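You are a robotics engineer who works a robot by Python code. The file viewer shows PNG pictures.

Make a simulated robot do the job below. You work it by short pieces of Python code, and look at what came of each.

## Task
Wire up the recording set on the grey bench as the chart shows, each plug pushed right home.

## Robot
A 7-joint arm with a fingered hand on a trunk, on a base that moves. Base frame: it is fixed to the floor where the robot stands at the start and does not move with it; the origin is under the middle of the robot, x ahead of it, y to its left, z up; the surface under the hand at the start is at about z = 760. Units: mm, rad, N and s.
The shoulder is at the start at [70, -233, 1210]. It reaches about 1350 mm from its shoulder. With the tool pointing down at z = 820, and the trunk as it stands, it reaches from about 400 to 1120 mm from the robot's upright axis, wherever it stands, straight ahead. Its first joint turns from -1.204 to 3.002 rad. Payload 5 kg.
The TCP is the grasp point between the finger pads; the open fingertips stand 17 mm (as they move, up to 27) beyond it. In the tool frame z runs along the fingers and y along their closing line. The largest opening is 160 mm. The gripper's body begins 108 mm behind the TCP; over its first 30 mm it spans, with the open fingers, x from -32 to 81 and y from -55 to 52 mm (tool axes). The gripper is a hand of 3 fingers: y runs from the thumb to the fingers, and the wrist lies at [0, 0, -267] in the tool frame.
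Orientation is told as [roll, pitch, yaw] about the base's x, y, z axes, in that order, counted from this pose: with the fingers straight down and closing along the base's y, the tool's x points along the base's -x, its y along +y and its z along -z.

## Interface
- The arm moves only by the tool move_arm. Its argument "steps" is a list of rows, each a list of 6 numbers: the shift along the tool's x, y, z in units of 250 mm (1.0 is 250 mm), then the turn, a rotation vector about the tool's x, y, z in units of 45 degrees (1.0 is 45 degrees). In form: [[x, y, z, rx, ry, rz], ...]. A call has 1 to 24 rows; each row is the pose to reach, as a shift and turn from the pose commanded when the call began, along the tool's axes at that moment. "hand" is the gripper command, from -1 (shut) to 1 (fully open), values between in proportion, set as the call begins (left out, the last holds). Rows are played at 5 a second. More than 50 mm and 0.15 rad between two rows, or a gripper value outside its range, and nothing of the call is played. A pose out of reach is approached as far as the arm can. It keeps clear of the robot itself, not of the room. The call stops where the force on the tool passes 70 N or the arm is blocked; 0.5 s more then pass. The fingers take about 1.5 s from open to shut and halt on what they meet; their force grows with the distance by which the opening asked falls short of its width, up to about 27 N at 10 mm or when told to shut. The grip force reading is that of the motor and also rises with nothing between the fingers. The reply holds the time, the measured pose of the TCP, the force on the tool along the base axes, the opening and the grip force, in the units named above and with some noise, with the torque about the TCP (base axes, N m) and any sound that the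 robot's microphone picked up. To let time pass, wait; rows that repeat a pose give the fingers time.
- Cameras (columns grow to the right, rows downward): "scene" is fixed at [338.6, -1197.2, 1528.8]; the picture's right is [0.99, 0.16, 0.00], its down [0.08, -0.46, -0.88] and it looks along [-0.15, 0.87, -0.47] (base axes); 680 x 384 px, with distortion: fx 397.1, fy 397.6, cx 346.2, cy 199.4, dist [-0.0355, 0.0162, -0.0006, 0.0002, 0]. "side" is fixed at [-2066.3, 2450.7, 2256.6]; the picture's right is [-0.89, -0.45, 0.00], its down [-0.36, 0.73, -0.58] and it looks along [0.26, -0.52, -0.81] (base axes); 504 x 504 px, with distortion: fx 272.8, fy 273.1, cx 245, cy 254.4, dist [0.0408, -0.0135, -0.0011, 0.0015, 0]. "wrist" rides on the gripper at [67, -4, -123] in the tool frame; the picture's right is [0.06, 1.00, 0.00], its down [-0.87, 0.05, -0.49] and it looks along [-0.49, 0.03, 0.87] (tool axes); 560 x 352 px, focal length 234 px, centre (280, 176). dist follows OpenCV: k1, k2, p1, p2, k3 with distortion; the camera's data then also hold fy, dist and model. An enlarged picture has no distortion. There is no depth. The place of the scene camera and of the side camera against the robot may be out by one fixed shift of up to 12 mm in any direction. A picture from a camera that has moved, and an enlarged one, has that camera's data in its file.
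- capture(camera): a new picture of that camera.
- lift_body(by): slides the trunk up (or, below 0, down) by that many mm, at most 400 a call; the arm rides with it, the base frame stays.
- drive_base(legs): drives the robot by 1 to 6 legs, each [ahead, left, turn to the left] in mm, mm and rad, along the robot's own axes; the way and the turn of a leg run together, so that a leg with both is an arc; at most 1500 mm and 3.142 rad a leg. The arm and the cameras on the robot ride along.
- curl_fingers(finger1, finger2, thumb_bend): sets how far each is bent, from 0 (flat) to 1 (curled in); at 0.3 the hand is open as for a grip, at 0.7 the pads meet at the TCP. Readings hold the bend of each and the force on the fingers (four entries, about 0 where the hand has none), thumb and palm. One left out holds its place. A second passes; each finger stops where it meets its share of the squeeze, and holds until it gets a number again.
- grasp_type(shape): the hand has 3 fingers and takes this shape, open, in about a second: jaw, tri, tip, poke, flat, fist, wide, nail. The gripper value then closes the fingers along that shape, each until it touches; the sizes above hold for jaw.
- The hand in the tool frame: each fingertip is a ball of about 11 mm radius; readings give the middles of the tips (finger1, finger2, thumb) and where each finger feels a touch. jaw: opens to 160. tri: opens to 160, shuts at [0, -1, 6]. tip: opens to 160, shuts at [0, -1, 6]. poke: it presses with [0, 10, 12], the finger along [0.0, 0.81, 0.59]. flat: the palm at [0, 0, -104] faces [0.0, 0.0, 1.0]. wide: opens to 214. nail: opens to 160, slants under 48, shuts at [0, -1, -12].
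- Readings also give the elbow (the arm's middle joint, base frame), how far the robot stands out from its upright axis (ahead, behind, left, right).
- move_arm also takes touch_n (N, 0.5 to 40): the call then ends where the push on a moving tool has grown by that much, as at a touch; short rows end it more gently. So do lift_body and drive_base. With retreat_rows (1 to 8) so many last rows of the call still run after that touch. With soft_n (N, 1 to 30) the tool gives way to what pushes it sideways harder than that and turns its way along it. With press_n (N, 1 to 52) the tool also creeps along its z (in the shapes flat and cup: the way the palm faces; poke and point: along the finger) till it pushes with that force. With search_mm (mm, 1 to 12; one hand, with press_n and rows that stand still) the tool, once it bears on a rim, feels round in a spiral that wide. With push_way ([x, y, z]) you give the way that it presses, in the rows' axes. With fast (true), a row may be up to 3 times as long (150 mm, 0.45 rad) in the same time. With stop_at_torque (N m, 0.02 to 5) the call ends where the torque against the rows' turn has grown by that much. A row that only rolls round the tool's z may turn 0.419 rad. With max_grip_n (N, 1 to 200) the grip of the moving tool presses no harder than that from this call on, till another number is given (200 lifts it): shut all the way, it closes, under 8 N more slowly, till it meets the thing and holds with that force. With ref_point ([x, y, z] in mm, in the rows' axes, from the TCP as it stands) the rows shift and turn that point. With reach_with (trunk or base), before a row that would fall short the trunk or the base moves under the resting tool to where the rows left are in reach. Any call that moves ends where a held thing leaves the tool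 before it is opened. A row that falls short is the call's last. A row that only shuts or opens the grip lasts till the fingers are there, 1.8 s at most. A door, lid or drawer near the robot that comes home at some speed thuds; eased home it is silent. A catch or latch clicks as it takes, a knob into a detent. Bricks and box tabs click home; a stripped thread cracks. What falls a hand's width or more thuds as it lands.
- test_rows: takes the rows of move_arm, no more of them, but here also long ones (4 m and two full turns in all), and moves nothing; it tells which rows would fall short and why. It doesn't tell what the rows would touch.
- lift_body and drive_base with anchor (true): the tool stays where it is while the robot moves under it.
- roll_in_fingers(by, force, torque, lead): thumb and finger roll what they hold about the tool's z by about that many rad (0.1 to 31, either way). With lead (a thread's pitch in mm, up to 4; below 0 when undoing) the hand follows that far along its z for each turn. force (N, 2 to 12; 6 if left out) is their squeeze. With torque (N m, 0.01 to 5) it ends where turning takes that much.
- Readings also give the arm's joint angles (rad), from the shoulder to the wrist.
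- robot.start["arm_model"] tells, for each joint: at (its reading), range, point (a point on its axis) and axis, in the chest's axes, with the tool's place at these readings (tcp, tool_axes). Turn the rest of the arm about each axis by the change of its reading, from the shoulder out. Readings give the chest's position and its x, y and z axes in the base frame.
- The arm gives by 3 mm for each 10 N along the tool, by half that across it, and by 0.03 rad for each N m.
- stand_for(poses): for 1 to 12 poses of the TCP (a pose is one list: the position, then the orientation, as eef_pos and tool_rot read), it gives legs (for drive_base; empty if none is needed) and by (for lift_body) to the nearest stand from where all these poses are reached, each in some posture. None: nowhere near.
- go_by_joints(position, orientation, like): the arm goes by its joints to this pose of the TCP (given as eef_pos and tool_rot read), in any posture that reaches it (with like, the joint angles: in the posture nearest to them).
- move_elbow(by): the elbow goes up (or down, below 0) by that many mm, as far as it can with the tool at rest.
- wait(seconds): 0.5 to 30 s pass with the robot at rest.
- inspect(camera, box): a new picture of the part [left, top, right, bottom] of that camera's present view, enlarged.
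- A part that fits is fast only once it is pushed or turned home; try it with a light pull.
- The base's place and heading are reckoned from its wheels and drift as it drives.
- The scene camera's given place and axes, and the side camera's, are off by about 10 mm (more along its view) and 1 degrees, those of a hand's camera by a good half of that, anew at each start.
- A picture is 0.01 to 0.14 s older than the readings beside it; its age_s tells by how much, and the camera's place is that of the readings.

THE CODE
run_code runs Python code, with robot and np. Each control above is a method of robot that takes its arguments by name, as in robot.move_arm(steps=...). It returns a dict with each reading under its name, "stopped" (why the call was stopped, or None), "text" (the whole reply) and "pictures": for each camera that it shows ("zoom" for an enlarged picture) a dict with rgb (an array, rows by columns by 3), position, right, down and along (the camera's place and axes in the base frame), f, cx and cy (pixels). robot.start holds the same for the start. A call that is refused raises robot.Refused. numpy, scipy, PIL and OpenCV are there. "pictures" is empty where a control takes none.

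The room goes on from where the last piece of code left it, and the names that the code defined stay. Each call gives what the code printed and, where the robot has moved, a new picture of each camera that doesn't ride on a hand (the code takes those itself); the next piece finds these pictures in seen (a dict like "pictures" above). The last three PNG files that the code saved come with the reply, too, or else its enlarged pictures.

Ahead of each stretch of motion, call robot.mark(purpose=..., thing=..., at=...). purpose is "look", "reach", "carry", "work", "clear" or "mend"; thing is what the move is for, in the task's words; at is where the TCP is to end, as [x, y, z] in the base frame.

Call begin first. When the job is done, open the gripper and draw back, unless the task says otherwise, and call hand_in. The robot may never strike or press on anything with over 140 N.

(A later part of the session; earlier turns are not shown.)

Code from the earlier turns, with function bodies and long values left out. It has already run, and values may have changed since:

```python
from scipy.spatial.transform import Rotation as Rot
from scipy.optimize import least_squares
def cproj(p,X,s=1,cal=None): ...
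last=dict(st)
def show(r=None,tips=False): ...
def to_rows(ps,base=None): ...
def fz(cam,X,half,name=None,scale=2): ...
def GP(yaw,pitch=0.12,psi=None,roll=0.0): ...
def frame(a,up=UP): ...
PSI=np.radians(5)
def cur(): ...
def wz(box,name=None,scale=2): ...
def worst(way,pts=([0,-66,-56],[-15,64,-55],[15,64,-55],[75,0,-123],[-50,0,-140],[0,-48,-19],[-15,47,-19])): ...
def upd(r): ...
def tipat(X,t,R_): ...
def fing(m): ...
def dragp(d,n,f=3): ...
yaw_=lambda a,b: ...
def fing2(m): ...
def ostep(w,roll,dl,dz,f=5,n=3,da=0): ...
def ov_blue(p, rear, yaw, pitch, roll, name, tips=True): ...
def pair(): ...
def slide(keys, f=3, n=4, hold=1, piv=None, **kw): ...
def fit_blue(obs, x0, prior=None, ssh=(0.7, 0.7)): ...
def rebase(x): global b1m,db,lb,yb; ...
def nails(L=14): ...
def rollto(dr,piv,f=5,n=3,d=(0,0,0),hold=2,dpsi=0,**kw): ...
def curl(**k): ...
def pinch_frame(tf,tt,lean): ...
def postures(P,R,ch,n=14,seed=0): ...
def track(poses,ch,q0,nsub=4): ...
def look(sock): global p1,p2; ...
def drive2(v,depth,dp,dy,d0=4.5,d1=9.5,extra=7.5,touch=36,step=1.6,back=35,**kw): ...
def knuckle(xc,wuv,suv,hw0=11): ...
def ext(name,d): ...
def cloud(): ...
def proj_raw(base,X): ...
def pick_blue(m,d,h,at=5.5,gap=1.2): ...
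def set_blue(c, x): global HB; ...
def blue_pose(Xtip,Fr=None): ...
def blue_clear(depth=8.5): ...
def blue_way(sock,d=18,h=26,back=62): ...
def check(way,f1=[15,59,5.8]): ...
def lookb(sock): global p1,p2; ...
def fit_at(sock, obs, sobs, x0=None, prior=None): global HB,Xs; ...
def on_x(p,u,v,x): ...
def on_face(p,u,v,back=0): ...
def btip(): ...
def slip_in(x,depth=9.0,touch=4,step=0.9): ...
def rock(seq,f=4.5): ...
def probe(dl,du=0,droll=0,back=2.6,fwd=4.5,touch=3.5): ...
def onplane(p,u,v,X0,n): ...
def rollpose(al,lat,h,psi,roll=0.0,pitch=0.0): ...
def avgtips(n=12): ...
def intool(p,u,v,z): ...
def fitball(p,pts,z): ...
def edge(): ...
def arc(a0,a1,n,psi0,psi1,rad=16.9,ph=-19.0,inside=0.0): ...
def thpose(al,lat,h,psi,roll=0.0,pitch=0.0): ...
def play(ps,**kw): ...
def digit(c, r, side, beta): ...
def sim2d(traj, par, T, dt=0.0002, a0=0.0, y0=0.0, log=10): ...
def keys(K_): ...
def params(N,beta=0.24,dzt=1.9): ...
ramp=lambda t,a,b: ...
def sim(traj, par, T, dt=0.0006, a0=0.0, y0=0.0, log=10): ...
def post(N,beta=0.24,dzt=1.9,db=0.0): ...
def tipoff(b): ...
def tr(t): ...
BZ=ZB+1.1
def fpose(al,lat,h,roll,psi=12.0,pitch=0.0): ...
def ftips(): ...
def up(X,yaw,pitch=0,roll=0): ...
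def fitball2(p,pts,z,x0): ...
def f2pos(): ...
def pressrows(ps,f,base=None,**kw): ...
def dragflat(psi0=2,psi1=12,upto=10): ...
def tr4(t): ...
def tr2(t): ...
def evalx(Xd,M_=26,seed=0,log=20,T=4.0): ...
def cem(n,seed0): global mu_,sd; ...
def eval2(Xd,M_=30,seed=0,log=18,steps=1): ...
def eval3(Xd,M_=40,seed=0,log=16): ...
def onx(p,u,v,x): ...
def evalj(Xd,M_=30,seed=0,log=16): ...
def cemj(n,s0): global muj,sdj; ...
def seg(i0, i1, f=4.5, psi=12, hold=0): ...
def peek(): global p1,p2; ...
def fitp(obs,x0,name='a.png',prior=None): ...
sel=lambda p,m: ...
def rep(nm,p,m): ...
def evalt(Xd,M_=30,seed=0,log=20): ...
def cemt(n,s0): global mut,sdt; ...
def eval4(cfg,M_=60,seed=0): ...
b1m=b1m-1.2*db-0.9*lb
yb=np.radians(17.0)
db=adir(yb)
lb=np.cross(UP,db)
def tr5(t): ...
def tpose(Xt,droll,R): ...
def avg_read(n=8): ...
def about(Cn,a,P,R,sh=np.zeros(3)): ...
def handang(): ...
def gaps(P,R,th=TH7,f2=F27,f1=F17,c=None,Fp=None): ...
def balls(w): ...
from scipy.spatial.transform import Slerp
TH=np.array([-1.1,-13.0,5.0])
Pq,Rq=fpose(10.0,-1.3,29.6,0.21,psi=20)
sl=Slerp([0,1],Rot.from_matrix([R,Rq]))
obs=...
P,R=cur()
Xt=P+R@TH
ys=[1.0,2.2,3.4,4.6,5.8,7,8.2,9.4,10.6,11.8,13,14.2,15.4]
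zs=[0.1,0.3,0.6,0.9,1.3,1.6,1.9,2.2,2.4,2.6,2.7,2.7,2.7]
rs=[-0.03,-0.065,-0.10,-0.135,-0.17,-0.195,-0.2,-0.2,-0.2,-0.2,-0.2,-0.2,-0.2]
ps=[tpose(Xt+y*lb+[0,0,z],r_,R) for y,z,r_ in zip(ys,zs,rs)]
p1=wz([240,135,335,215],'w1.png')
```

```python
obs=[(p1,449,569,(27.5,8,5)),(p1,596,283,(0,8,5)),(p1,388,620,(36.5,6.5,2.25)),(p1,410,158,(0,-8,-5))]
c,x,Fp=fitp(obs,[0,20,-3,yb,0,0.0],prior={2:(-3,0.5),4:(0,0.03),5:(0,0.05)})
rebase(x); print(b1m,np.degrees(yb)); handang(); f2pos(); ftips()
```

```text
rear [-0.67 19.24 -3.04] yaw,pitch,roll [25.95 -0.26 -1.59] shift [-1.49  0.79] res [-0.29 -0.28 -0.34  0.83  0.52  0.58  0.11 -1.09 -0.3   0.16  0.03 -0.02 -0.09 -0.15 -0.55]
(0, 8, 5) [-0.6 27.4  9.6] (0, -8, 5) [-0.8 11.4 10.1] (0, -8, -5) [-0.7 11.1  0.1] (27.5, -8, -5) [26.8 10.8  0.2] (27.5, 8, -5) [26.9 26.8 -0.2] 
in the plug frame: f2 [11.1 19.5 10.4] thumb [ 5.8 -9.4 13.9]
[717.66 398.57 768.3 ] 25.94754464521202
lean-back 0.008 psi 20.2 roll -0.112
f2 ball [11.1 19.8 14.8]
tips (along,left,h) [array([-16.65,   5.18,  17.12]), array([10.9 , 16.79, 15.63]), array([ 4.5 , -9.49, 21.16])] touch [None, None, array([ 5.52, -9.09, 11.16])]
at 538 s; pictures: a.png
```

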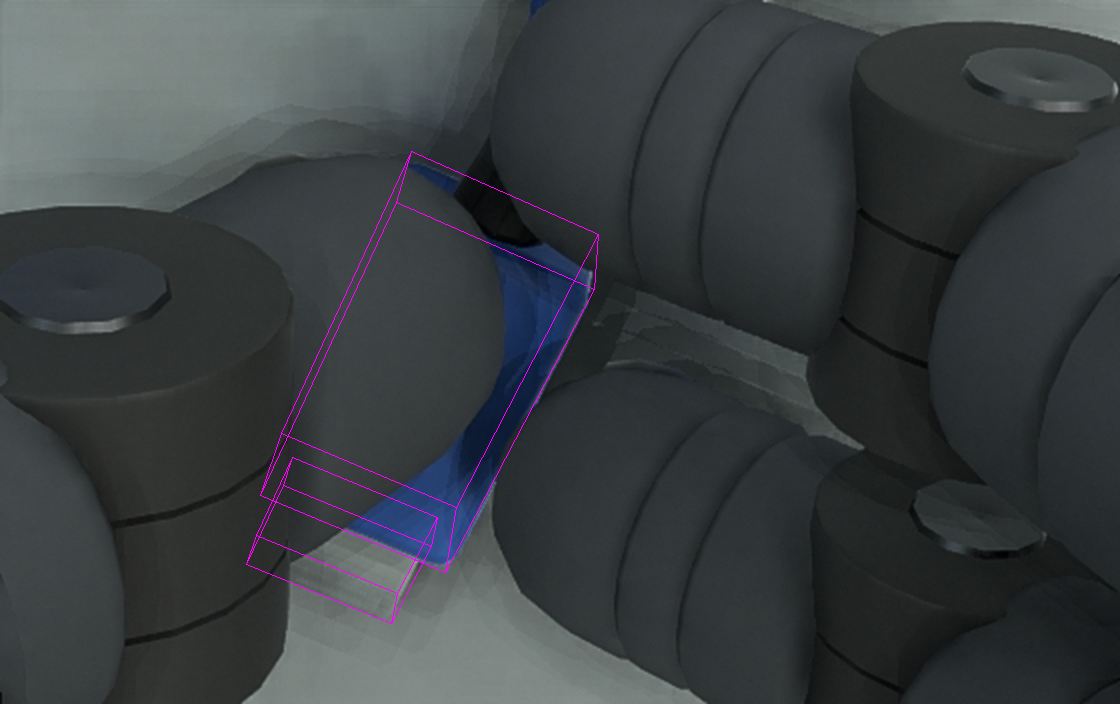

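```python
P,R=cur(); Cn=b1m-8*lb+5*db; Cn[2]=BZ+10
ss=(1-np.cos(np.linspace(0,np.pi,14)[1:]))/2
ps=[about(Cn,0.52*s_,P,R,-2.5*s_**1.5*lb) for s_ in ss]
print(robot.test_rows(steps=to_rows(ps))['text']); worst([ps[-1]])
robot.mark(purpose='work',thing='blue plug (hold it flat and get a finger on its top)',at=[float(v) for v in ps[-1][0]])
r=pressrows(ps,17)
p1=wz([240,135,335,215],'w1.png'); p2=fz('scene',b1m+10*db+[0,0,8],13,'s1.png')
print(frame(db).T@np.array(last['wrist_force']),last['bend']); handang()
```

```text
every row is in reach
fingertips at the last pose, as now bent (base frame): [[700.0, 380.0, 775.0], [720.0, 402.0, 780.0], [726.0, 377.0, 771.0]]
least gap (centre) 49.1 [0, -66, -56] [775.6  330.94 813.93]
t 539.4 pos [716.6, 391.3, 784.2] rot [-0.03, 0.002, 0.805] F [0.0, 0.2, 4.2] T [-0.05, -0.04, 0.0] w 3.4 grip 0.0 stop stopped in row 5: the held thing left the tool; the commanded pose is now the measured one
   q [1.74, 0.866, -1.984, 1.571, -1.283, 0.072, -0.108] tips [[14.5, 11.4, 6.4], [-15.1, 13.0, 5.7], [-0.6, -14.1, 5.2]] ff [0.1, 0.1, 0.0, 0.1, 4.4, 0.1]
f2 ball [13.3 19.4 18.7]
tips (along,left,h) [array([-15.03,   7.75,  18.39]), array([12.19, 19.49, 19.02]), array([  7.93, -10.93,  20.36])] touch [None, None, array([ 7.91, -8.88, 11.3 ])]
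[0.09 0.18 4.2 ] [0.69, 0.69, 0.69]
lean-back 0.010 psi 20.2 roll -0.029
at 540 s; pictures: scene, side, w1.png, s1.png
```

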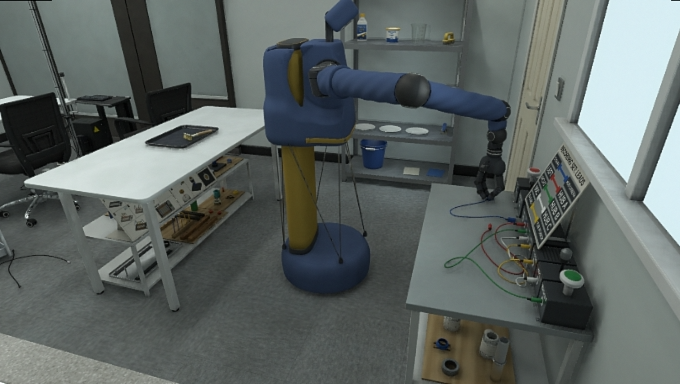

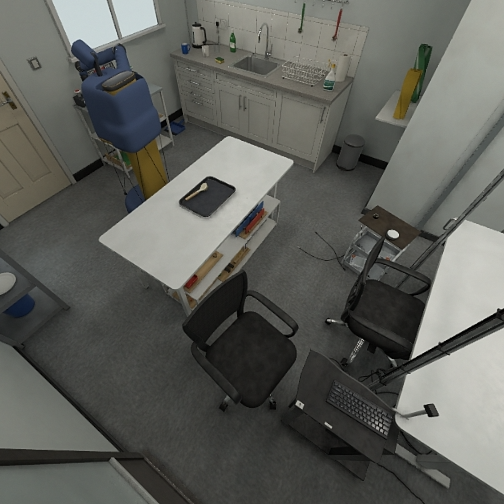

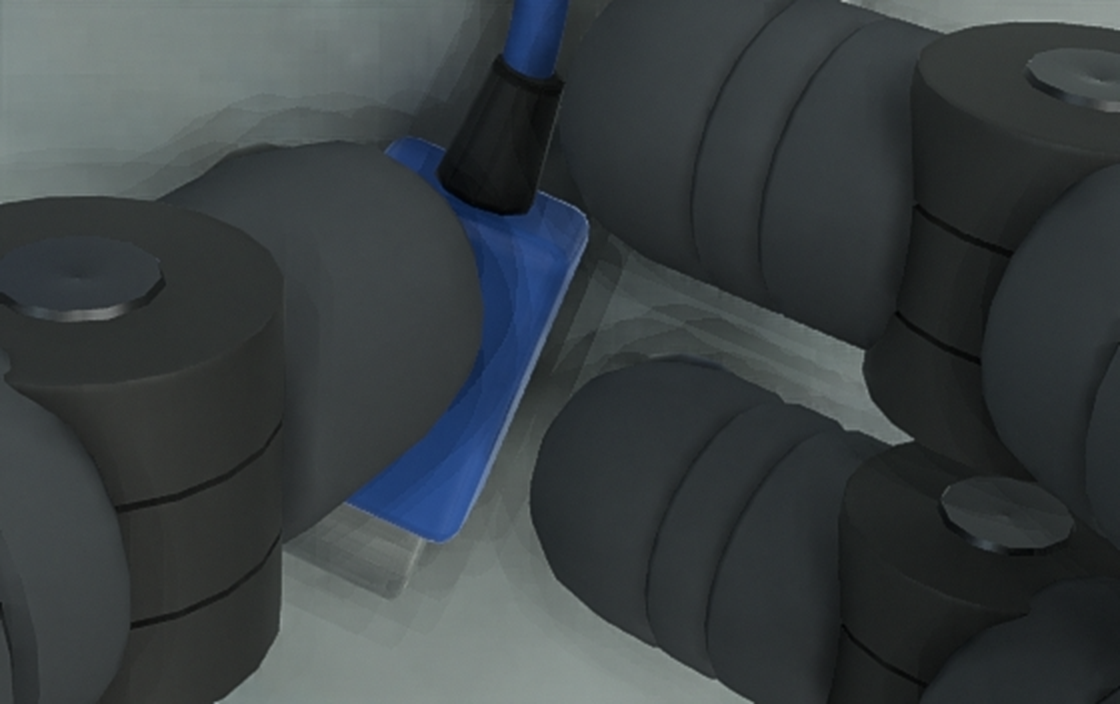

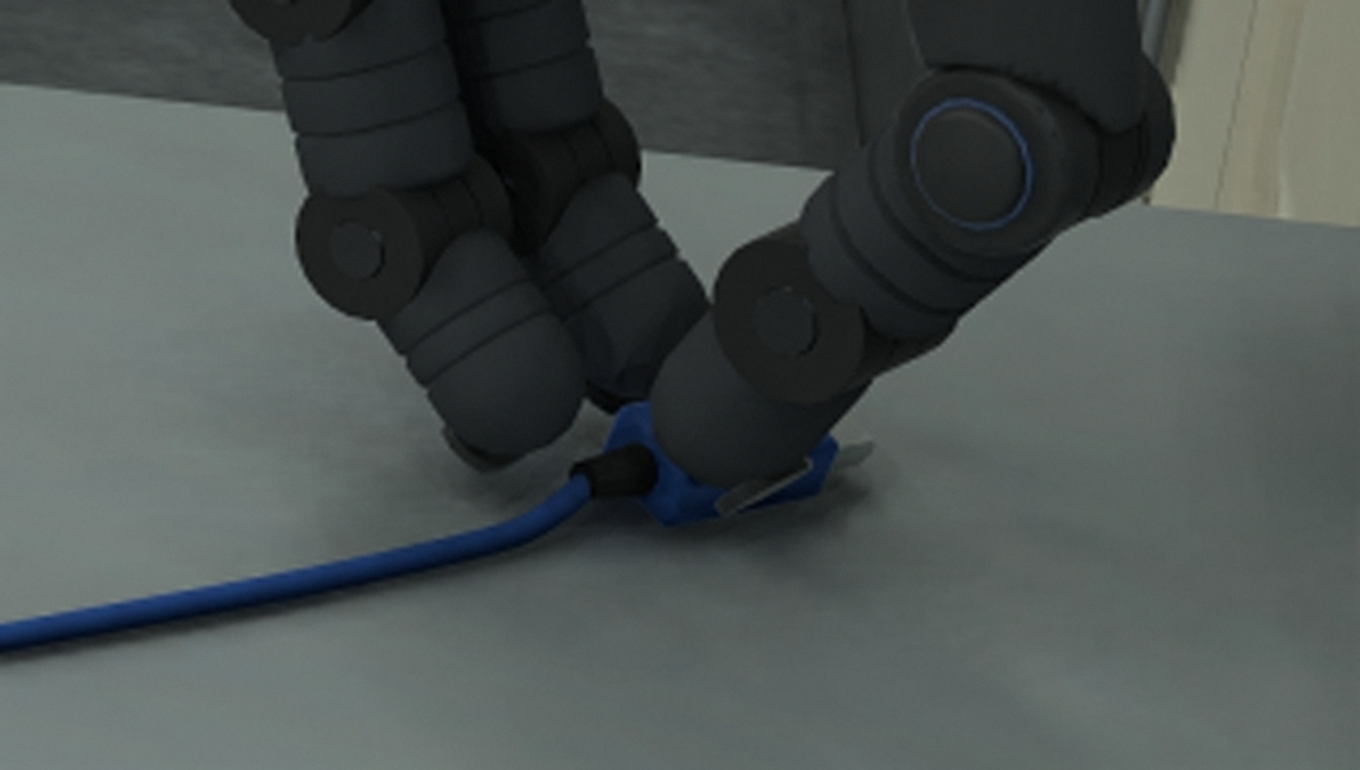

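```python
obs=[(p1,451,548,(27.5,8,5)),(p1,574,256,(0,8,5)),(p1,593,215,(0,8,-5)),(p1,398,601,(36.5,6.5,2.25)),(p1,402,130,(0,-8,-5))]
c,x,Fp=fitp(obs,[0,0,-2,yb,0,0.1],prior={2:(-2,0.7),4:(0,0.03)})
print(r['text'][:900])
```

```text
rear [ 1.34 -1.07 -2.08] yaw,pitch,roll [29.11  0.19  8.5 ] shift [-1.49  0.79] res [-0.57 -0.32  0.17  0.63 -0.16 -0.82  0.32  0.64  0.22 -0.1  -0.3   0.16  0.03 -0.02 -0.11  0.11]
(0, 8, 5) [ 1.   6.1 11.9] (0, -8, 5) [ 1.8 -9.7  9.6] (0, -8, -5) [ 1.7 -8.2 -0.3] (27.5, -8, -5) [29.2 -6.7 -0.4] (27.5, 8, -5) [28.3  9.1  2. ] 
in the plug frame: f2 [13.  21.4  9.9] thumb [ 6.1 -6.7 15.9]
t: 539.4
eef_pos: [716.6, 391.3, 784.2]
tool_rot: [-0.03, 0.002, 0.805]
wrist_force: [0.0, 0.2, 4.2]
ft_torque: [-0.05, -0.04, 0.0]
width: 3.4
gripper_force: 0.0
shape: jaw
bend: [0.69, 0.69, 0.69]
finger forces: [0.1, 0.1, 0.0, 0.1, 4.4, 0.1]
fingertips: [[14.5, 11.4, 6.4], [-15.1, 13.0, 5.7], [-0.6, -14.1, 5.2]]
touch: [-, -, [-1.3, -11.9, 14.2]]
joint angles: [1.74, 0.866, -1.984, 1.571, -1.283, 0.072, -0.108]
elbow: [353.6, 185.9, 1266.1]
joints allow a turn about the tool's z of: [3.142, -2.967]
trunk travel left (down, up): [-606.0, 334.0]
robot x, y, heading: [-101.3, 821.9, -0.005]
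stands out: [878.0, 280.0, 280.0, 741.0]
chest position: [-96.4, 820.7, 1215.4]
chest axes: [[1.0, -0.0022, -0.0043], [0.0022, 1.0, 0.0045], [0.0043, -0.0045, 1.0]]
stopped in row 5: the held thing left the tool; the commanded pose is now the measured one
at 540 s; pictures: a.png
```

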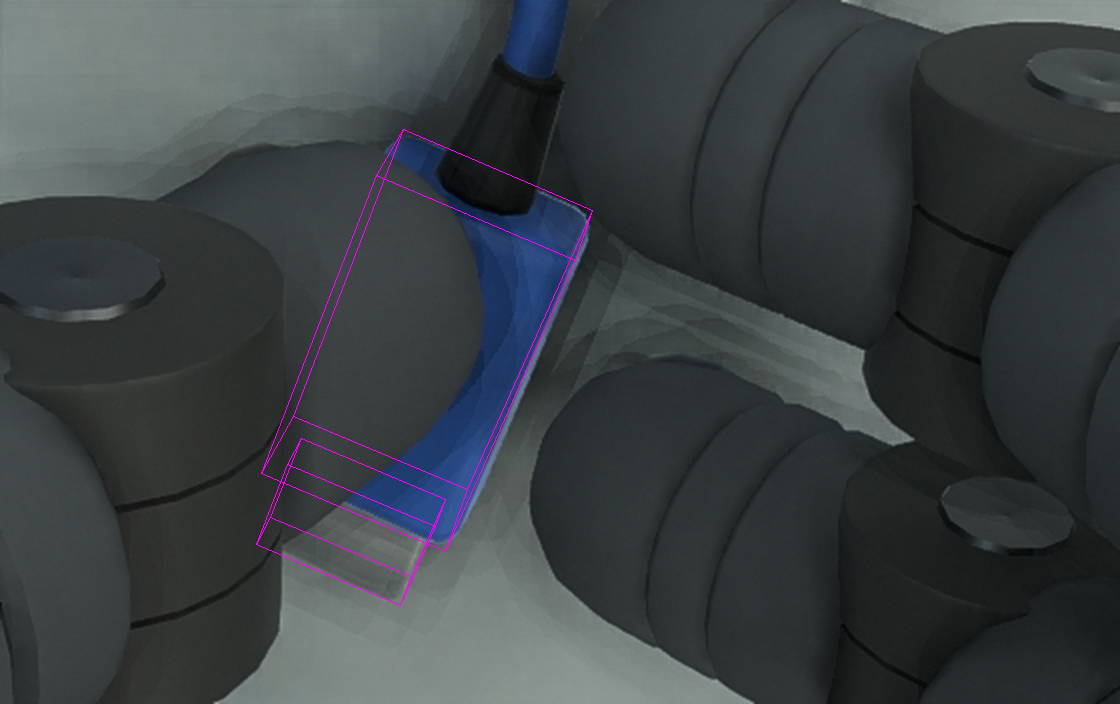

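```python
x_=x.copy(); x_[1]=-0.1; rebase(x_); print(b1m,np.degrees(yb))
P,R=cur(); Cn=b1m-9*lb+6*db; Cn[2]=BZ+10
yy=[0.8,1.7,2.6,3.4,3.9,4.2,4.4,4.5]; aa=[0,0,0.01,0.04,0.08,0.125,0.16,0.18]; zz=[-0.6,-1,-1.2,-1.2,-1.2,-1.2,-1.2,-1.2]
ps=[about(Cn,a,P,R,y*lb+[0,0,z]) for a,y,z in zip(aa,yy,zz)]
robot.mark(purpose='work',thing='blue plug (hold it flat and get a finger on its top)',at=[float(v) for v in ps[-1][0]])
r=pressrows(ps,17)
p1=wz([240,135,335,215],'w1.png'); p2=fz('scene',b1m+10*db+[0,0,8],13,'s1.png')
print(frame(db).T@np.array(last['wrist_force']),last['bend']); handang()
```

```text
[718.91 399.07 768.3 ] 29.10781494199224
t 541.9 pos [716.5, 390.2, 786.5] rot [0.127, -0.05, 0.796] F [1.2, -4.8, 17.0] T [-0.21, -0.18, -0.09] w 4.6 grip 0.0 stop None
   q [1.709, 0.874, -1.953, 1.47, -1.281, 0.246, -0.206] tips [[15.2, 13.3, 6.6], [-15.1, 13.0, 5.7], [0.5, -13.8, 3.8]] ff [0.0, 0.0, 0.1, 0.0, 22.9, 0.0]
f2 ball [13.  18.6 22.8]
tips (along,left,h) [array([-17.18,  10.57,  20.76]), array([11.9 , 18.79, 23.11]), array([  4.69, -11.34,  20.85])] touch [None, None, array([ 7.45, -8.23, 10.1 ])]
[-1.29 -4.78 17.  ] [0.69, 0.69, 0.69]
lean-back 0.011 psi 16.8 roll 0.135
at 542 s; pictures: scene, side, w1.png, s1.png
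```

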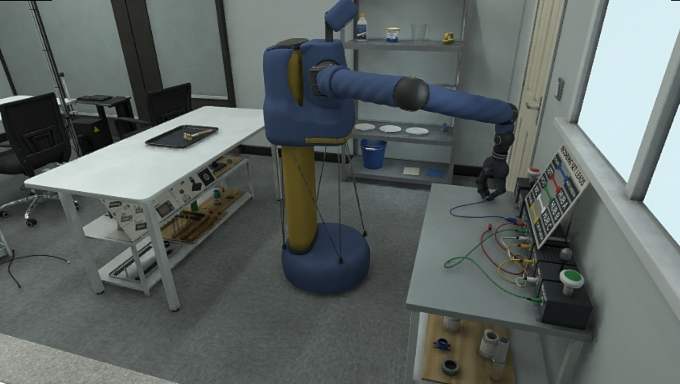

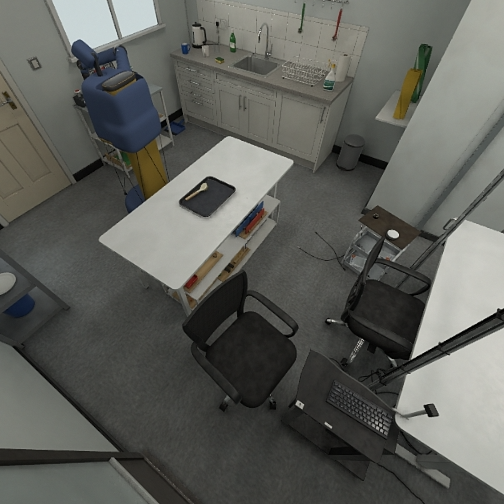

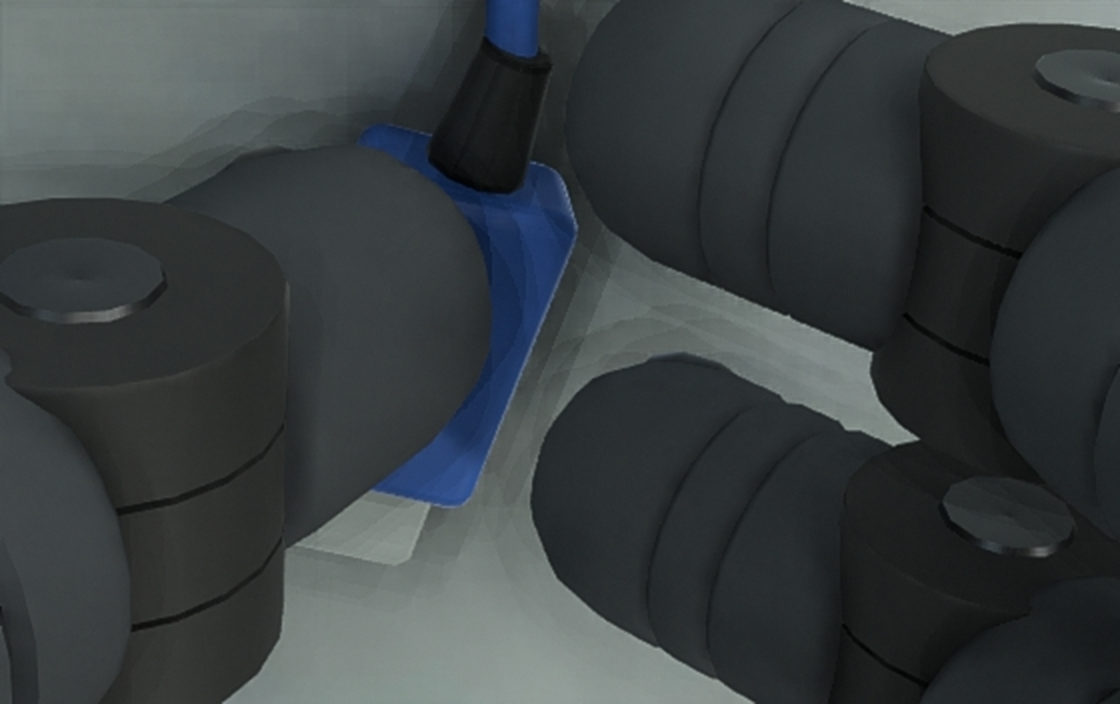

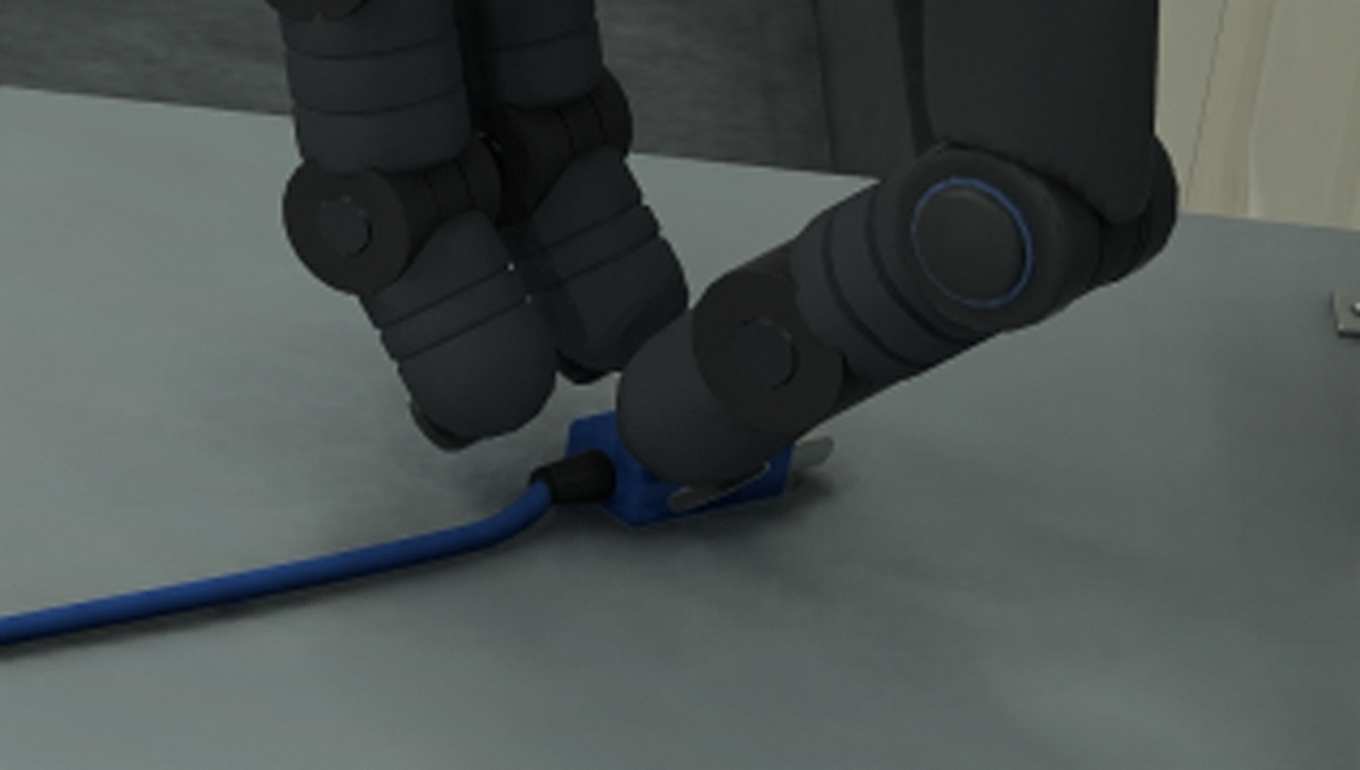

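```python
obs=[(p1,466,510,(27.5,8,5)),(p1,580,228,(0,8,5)),(p1,563,168,(0,8,-5)),(p1,405,567,(36.5,6.5,2.25)),(p1,370,119,(0,-8,-5))]
c,x,Fp=fitp(obs,[0,0,-3,yb,0,0.0],prior={2:(-3,0.5),4:(0,0.03)})
rebase(x); print(b1m,np.degrees(yb)); handang(); f2pos(); ftips()
```

```text
rear [-0.62  0.45 -3.05] yaw,pitch,roll [30.03  0.64 -0.86] shift [-1.49  0.79] res [-0.52  0.05  0.38  0.14 -0.31 -0.21  0.42  0.37  0.04 -0.3  -0.3   0.16  0.03 -0.02 -0.09  0.37]
(0, 8, 5) [-0.7  8.5  9.7] (0, -8, 5) [-0.4 -7.5 10. ] (0, -8, -5) [-0.5 -7.6 -0. ] (27.5, -8, -5) [27.  -7.2 -0.3] (27.5, 8, -5) [26.7  8.8 -0.6] 
in the plug frame: f2 [13.7 17.7 18.4] thumb [  6.3 -10.7  14.9]
[718.15 399.16 768.3 ] 30.028886834510807
lean-back 0.013 psi 15.9 roll 0.135
f2 ball [13.9 18.  22.8]
tips (along,left,h) [array([-16.4 ,  10.38,  20.76]), array([12.82, 18.14, 23.11]), array([  5.12, -11.87,  20.85])] touch [None, None, array([ 7.93, -8.81, 10.1 ])]
at 542 s; pictures: a.png
```

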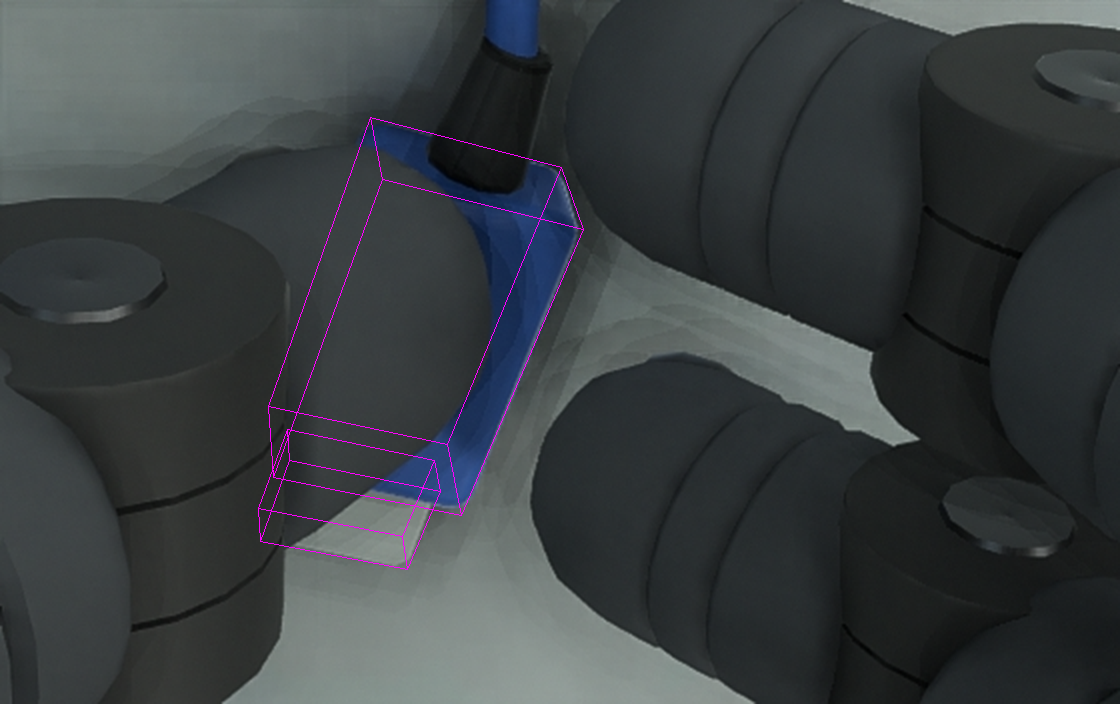

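```python
P,R=cur(); Cn=b1m-8*lb+7*db; Cn[2]=BZ+10
ss=(1-np.cos(np.linspace(0,np.pi,9)[1:]))/2
ps=[about(Cn,0.26*s_,P,R,np.array([0,0,-1.5*min(1,2*s_+0.3)])) for s_ in ss]
robot.mark(purpose='work',thing='blue plug (hold it flat and get a finger on its top)',at=[float(v) for v in ps[-1][0]])
r=pressrows(ps,17,hand=-1,max_grip_n=7)
p1=wz([240,135,335,215],'w1.png'); p2=fz('scene',b1m+10*db+[0,0,8],13,'s1.png')
print(frame(db).T@np.array(last['wrist_force']),last['bend']); handang()
```

```text
t 543.8 pos [718.3, 386.7, 783.3] rot [0.39, -0.121, 0.782] F [4.8, -3.3, 15.5] T [-0.06, -0.1, -0.02] w 2.7 grip 7.0 stop None
   q [1.655, 0.843, -1.939, 1.253, -1.328, 0.546, -0.396] tips [[14.8, 7.6, 4.6], [-15.3, 10.6, 7.2], [-0.4, -8.1, 2.9]] ff [3.1, 3.8, 0.1, 0.0, 18.4, 0.0]
f2 ball [14.1 14.7 24.5]
tips (along,left,h) [array([-14.21,   2.04,  20.16]), array([13.87, 13.32, 22.56]), array([ 4.75, -8.66, 17.66])] touch [array([-13.6 ,   4.37,   8.77]), array([ 7.86, 14.5 , 10.79]), array([ 6.67, -2.71,  9.9 ])]
[ 2.5  -5.26 15.5 ] [0.71, 0.7, 0.72]
lean-back 0.012 psi 16.3 roll 0.406
at 544 s; pictures: scene, side, w1.png, s1.png
```

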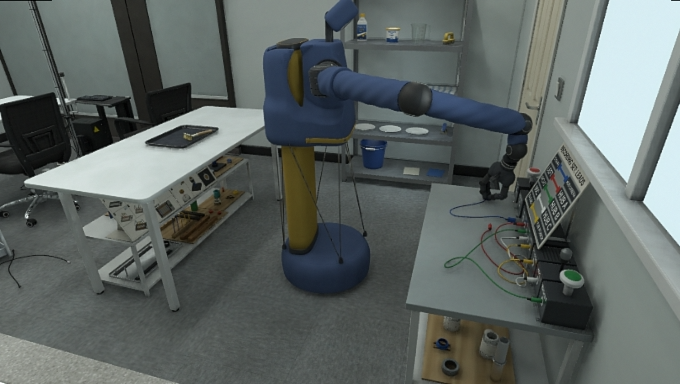

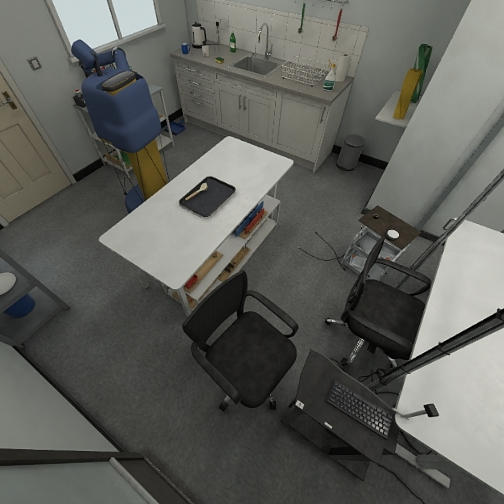

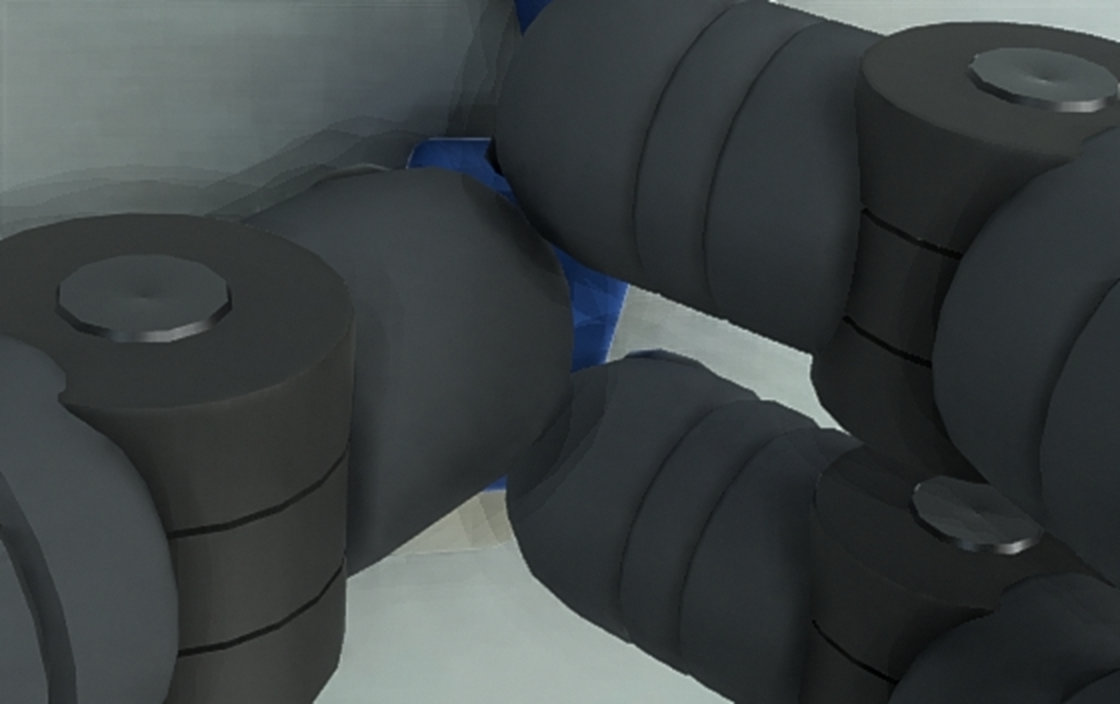

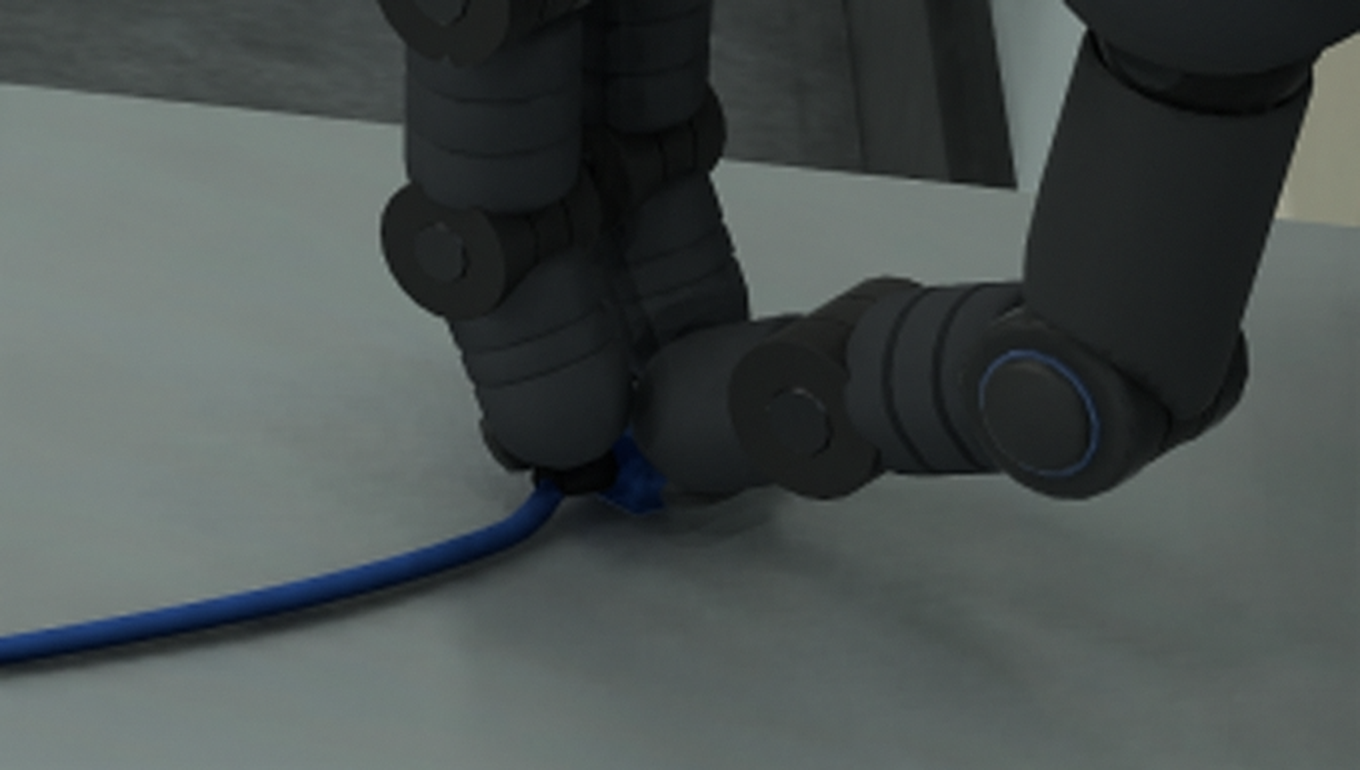

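```python
def fit_edges(p,pts,lines,x0,prior):
    # pts: (u,v,q); lines: (u,v,qa,qb): the picture point lies on that edge
    def pose(x): return b1m+x[0]*db+x[1]*lb+[0,0,x[2]],(Rot.from_euler('z',x[3])*Rot.from_euler('y',x[4])*Rot.from_euler('x',x[5])).as_matrix()
    def f(x):
        c,Fp=pose(x); r=[]; sc=0.4*2*p['f']/np.linalg.norm(c-p['position'])
        for u,v,q in pts: r+=list((cproj(p,c+Fp@np.array(q,float),2)-[u,v])/sc)
        for u,v,qa,qb in lines:
            a,b=[np.array(cproj(p,c+Fp@np.array(q,float),2)) for q in (qa,qb)]; d=(b-a)/np.linalg.norm(b-a); e=np.array([u,v])-a
            r.append((d[0]*e[1]-d[1]*e[0])/sc)
        for i,(m,s) in prior.items(): r.append((x[i]-m)/s)
        return np.array(r)
    s=least_squares(f,x0); x=s.x; print('rear',x[:3].round(1),'yaw,pitch,roll',np.degrees(x[3:6]).round(1),'res',s.fun.round(1))
    c,Fp=pose(x); ov_blue(p,c,x[3],x[4],x[5],'a.png',tips=False); return c,x,Fp
LT=((0,8,5),(27.5,8,5)); RT=((0,-8,5),(27.5,-8,5)); FT=((27.5,-8,5),(27.5,8,5)); RB=((0,-8,-5),(0,8,-5)); TT=((36.5,-6.5,2.25),(36.5,6.5,2.25))
c,x,Fp=fit_edges(p1,[(416,135,(0,-8,-5))],[(630,285,*LT),(607,363,*LT),(495,490,*FT),(400,553,*TT),(480,549,*TT),(488,138,*RB)],[0,6,-3,yb,0,0],{2:(-3,0.5),4:(0,0.03),5:(0,0.05)})
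rebase(x); print(b1m,np.degrees(yb)); handang(); f2pos(); ftips()
```

```text
rear [-1.9  5.5 -3.1] yaw,pitch,roll [38.5  1.   0.5] res [ 0.1  0.1  0.  -0.1  0.1 -0.5  0.   0.4 -0.1  0.6  0.2]
[713.74 402.97 768.3 ] 38.47734088238155
lean-back 0.070 psi 8.5 roll 0.401
f2 ball [17.2  6.8 24.5]
tips (along,left,h) [array([-12.68,  -1.62,  20.16]), array([16.75,  5.41, 22.56]), array([  4.51, -14.99,  17.66])] touch [array([-11.73,   0.6 ,   8.77]), array([10.98,  7.46, 10.79]), array([ 7.28, -9.38,  9.9 ])]
at 544 s; pictures: a.png
```

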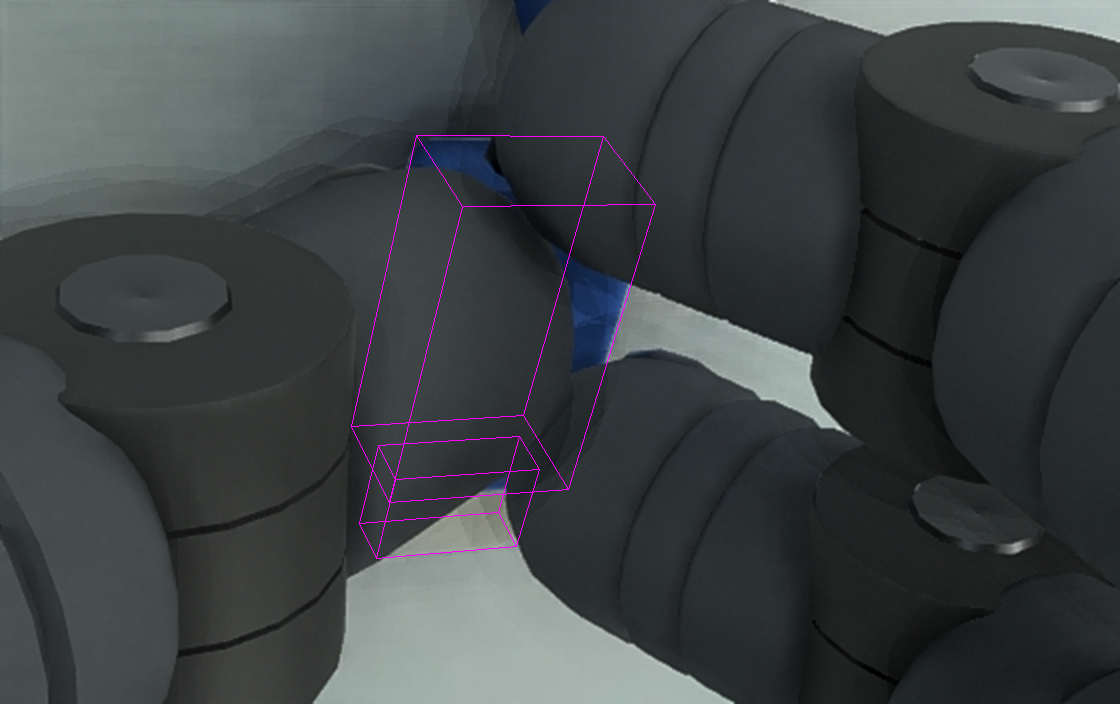

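```python
print('PSI',np.degrees(PSI))
P,R=cur(); o=np.array([b1m[0],b1m[1],BZ]); M=frame(db).T
Nl=o+11.0*db+7.5*lb+[0,0,10.5]; Nt=R.T@(Nl-P); print('nail in tool',Nt.round(1))
ha=handang()
s1=[0.15,0.4,0.7,0.9,1,1,1,1,1,1]; s2=[0,0,0.03,0.12,0.28,0.48,0.68,0.85,0.96,1]
ps=[]
for a,b in zip(s1,s2):
    Rq=GP(yb,ha[0]+(-0.01-ha[0])*a,psi=ha[1]+(np.radians(20)-ha[1])*b,roll=ha[2]+(0.24-ha[2])*a)
    ps.append(tipat(Nl-4.5*a*lb-7.0*b*db,Nt,Rq))
TS=np.array([-1.0,-11.3,5.0]); F2S=np.array([-16.1,10.4,5.7]); F1S=np.array([14,10.4,5.7])
for Pq,Rq in [(P,R)]+ps[1::2]: print((M@(Pq+Rq@TS-o)).round(1),(M@(Pq+Rq@F2S-o)).round(1),(M@(Pq+Rq@F1S-o)).round(1))
print(robot.test_rows(steps=to_rows(ps))['text']); worst([ps[-1]])
```

```text
PSI 5.0
nail in tool [-8.4  8.8 18.7]
lean-back 0.070 psi 8.5 roll 0.401
[  5.7 -17.   14.6] [17.5  4.7 24. ] [-12.2   1.5  20.3]
[  6.1 -18.6  16.3] [17.9  3.9 23.9] [-11.9   0.1  21.4]
[  6.4 -20.4  18.4] [17.5  3.  23.8] [-12.1  -2.1  22.5]
[  5.5 -21.   18.7] [14.9  3.2 23.9] [-14.3  -3.9  22.4]
[  4.5 -21.1  18.7] [12.   3.7 24. ] [-16.6  -5.5  22. ]
[  4.1 -21.1  18.7] [10.8  3.9 24. ] [-17.4  -6.1  21.9]
every row is in reach
fingertips at the last pose, as now bent (base frame): [[701.0, 376.0, 775.0], [714.0, 403.0, 776.0], [722.0, 380.0, 776.0]]
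least gap (centre) 42.5 [0, -66, -56] [784.7  349.78 825.87]
at 544 s; pictures: scene, side
```

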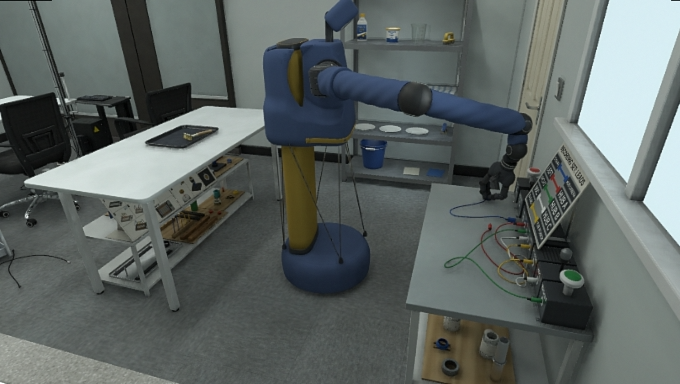

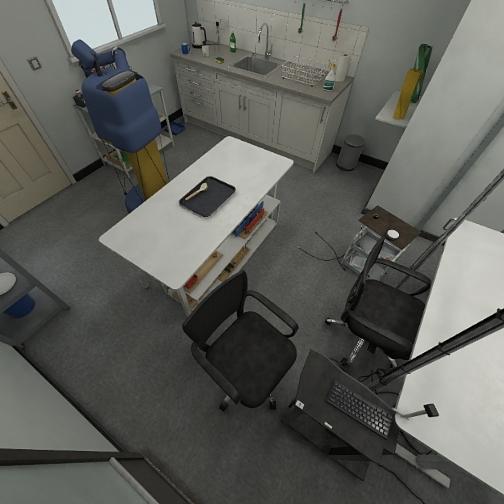

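```python
ps=[]
for a,b in zip(s1,s2):
    Rq=GP(yb,ha[0]+(-0.01-ha[0])*a,psi=ha[1]+(np.radians(18)-ha[1])*b,roll=ha[2]+(0.25-ha[2])*a)
    ps.append(tipat(Nl-4.5*a*lb-7.0*b*db,Nt,Rq))
robot.mark(purpose='work',thing='blue plug (hold it flat with the front finger, free the thumb)',at=[float(v) for v in ps[-1][0]])
r=pressrows(ps,10)
p1=wz([240,135,335,215],'w1.png'); p2=fz('scene',b1m+10*db+[0,0,8],13,'s1.png')
print(frame(db).T@np.array(last['wrist_force']),last['bend']); handang()
```

```text
t 546.0 pos [717.1, 386.0, 783.8] rot [0.252, -0.067, 0.971] F [1.3, 2.5, 10.8] T [0.01, 0.04, -0.06] w 2.5 grip 7.0 stop None
   q [1.7, 0.822, -1.981, 1.328, -1.34, 0.408, -0.487] tips [[14.8, 7.6, 4.6], [-14.7, 11.3, 5.6], [-0.4, -8.1, 2.9]] ff [5.0, 3.8, 0.1, 0.0, 7.3, 0.1]
f2 ball [12.   8.8 22.4]
tips (along,left,h) [array([-15.96,  -5.15,  20.47]), array([11.03,  7.2 , 22.41]), array([  3.28, -15.57,  19.24])] touch [array([-14.42,  -4.31,   8.36]), array([7.59, 5.82, 8.83]), array([  3.8 , -11.03,   9.88])]
[ 2.57  1.15 10.8 ] [0.71, 0.7, 0.71]
lean-back -0.011 psi 17.6 roll 0.260
at 546 s; pictures: scene, side, w1.png, s1.png
```

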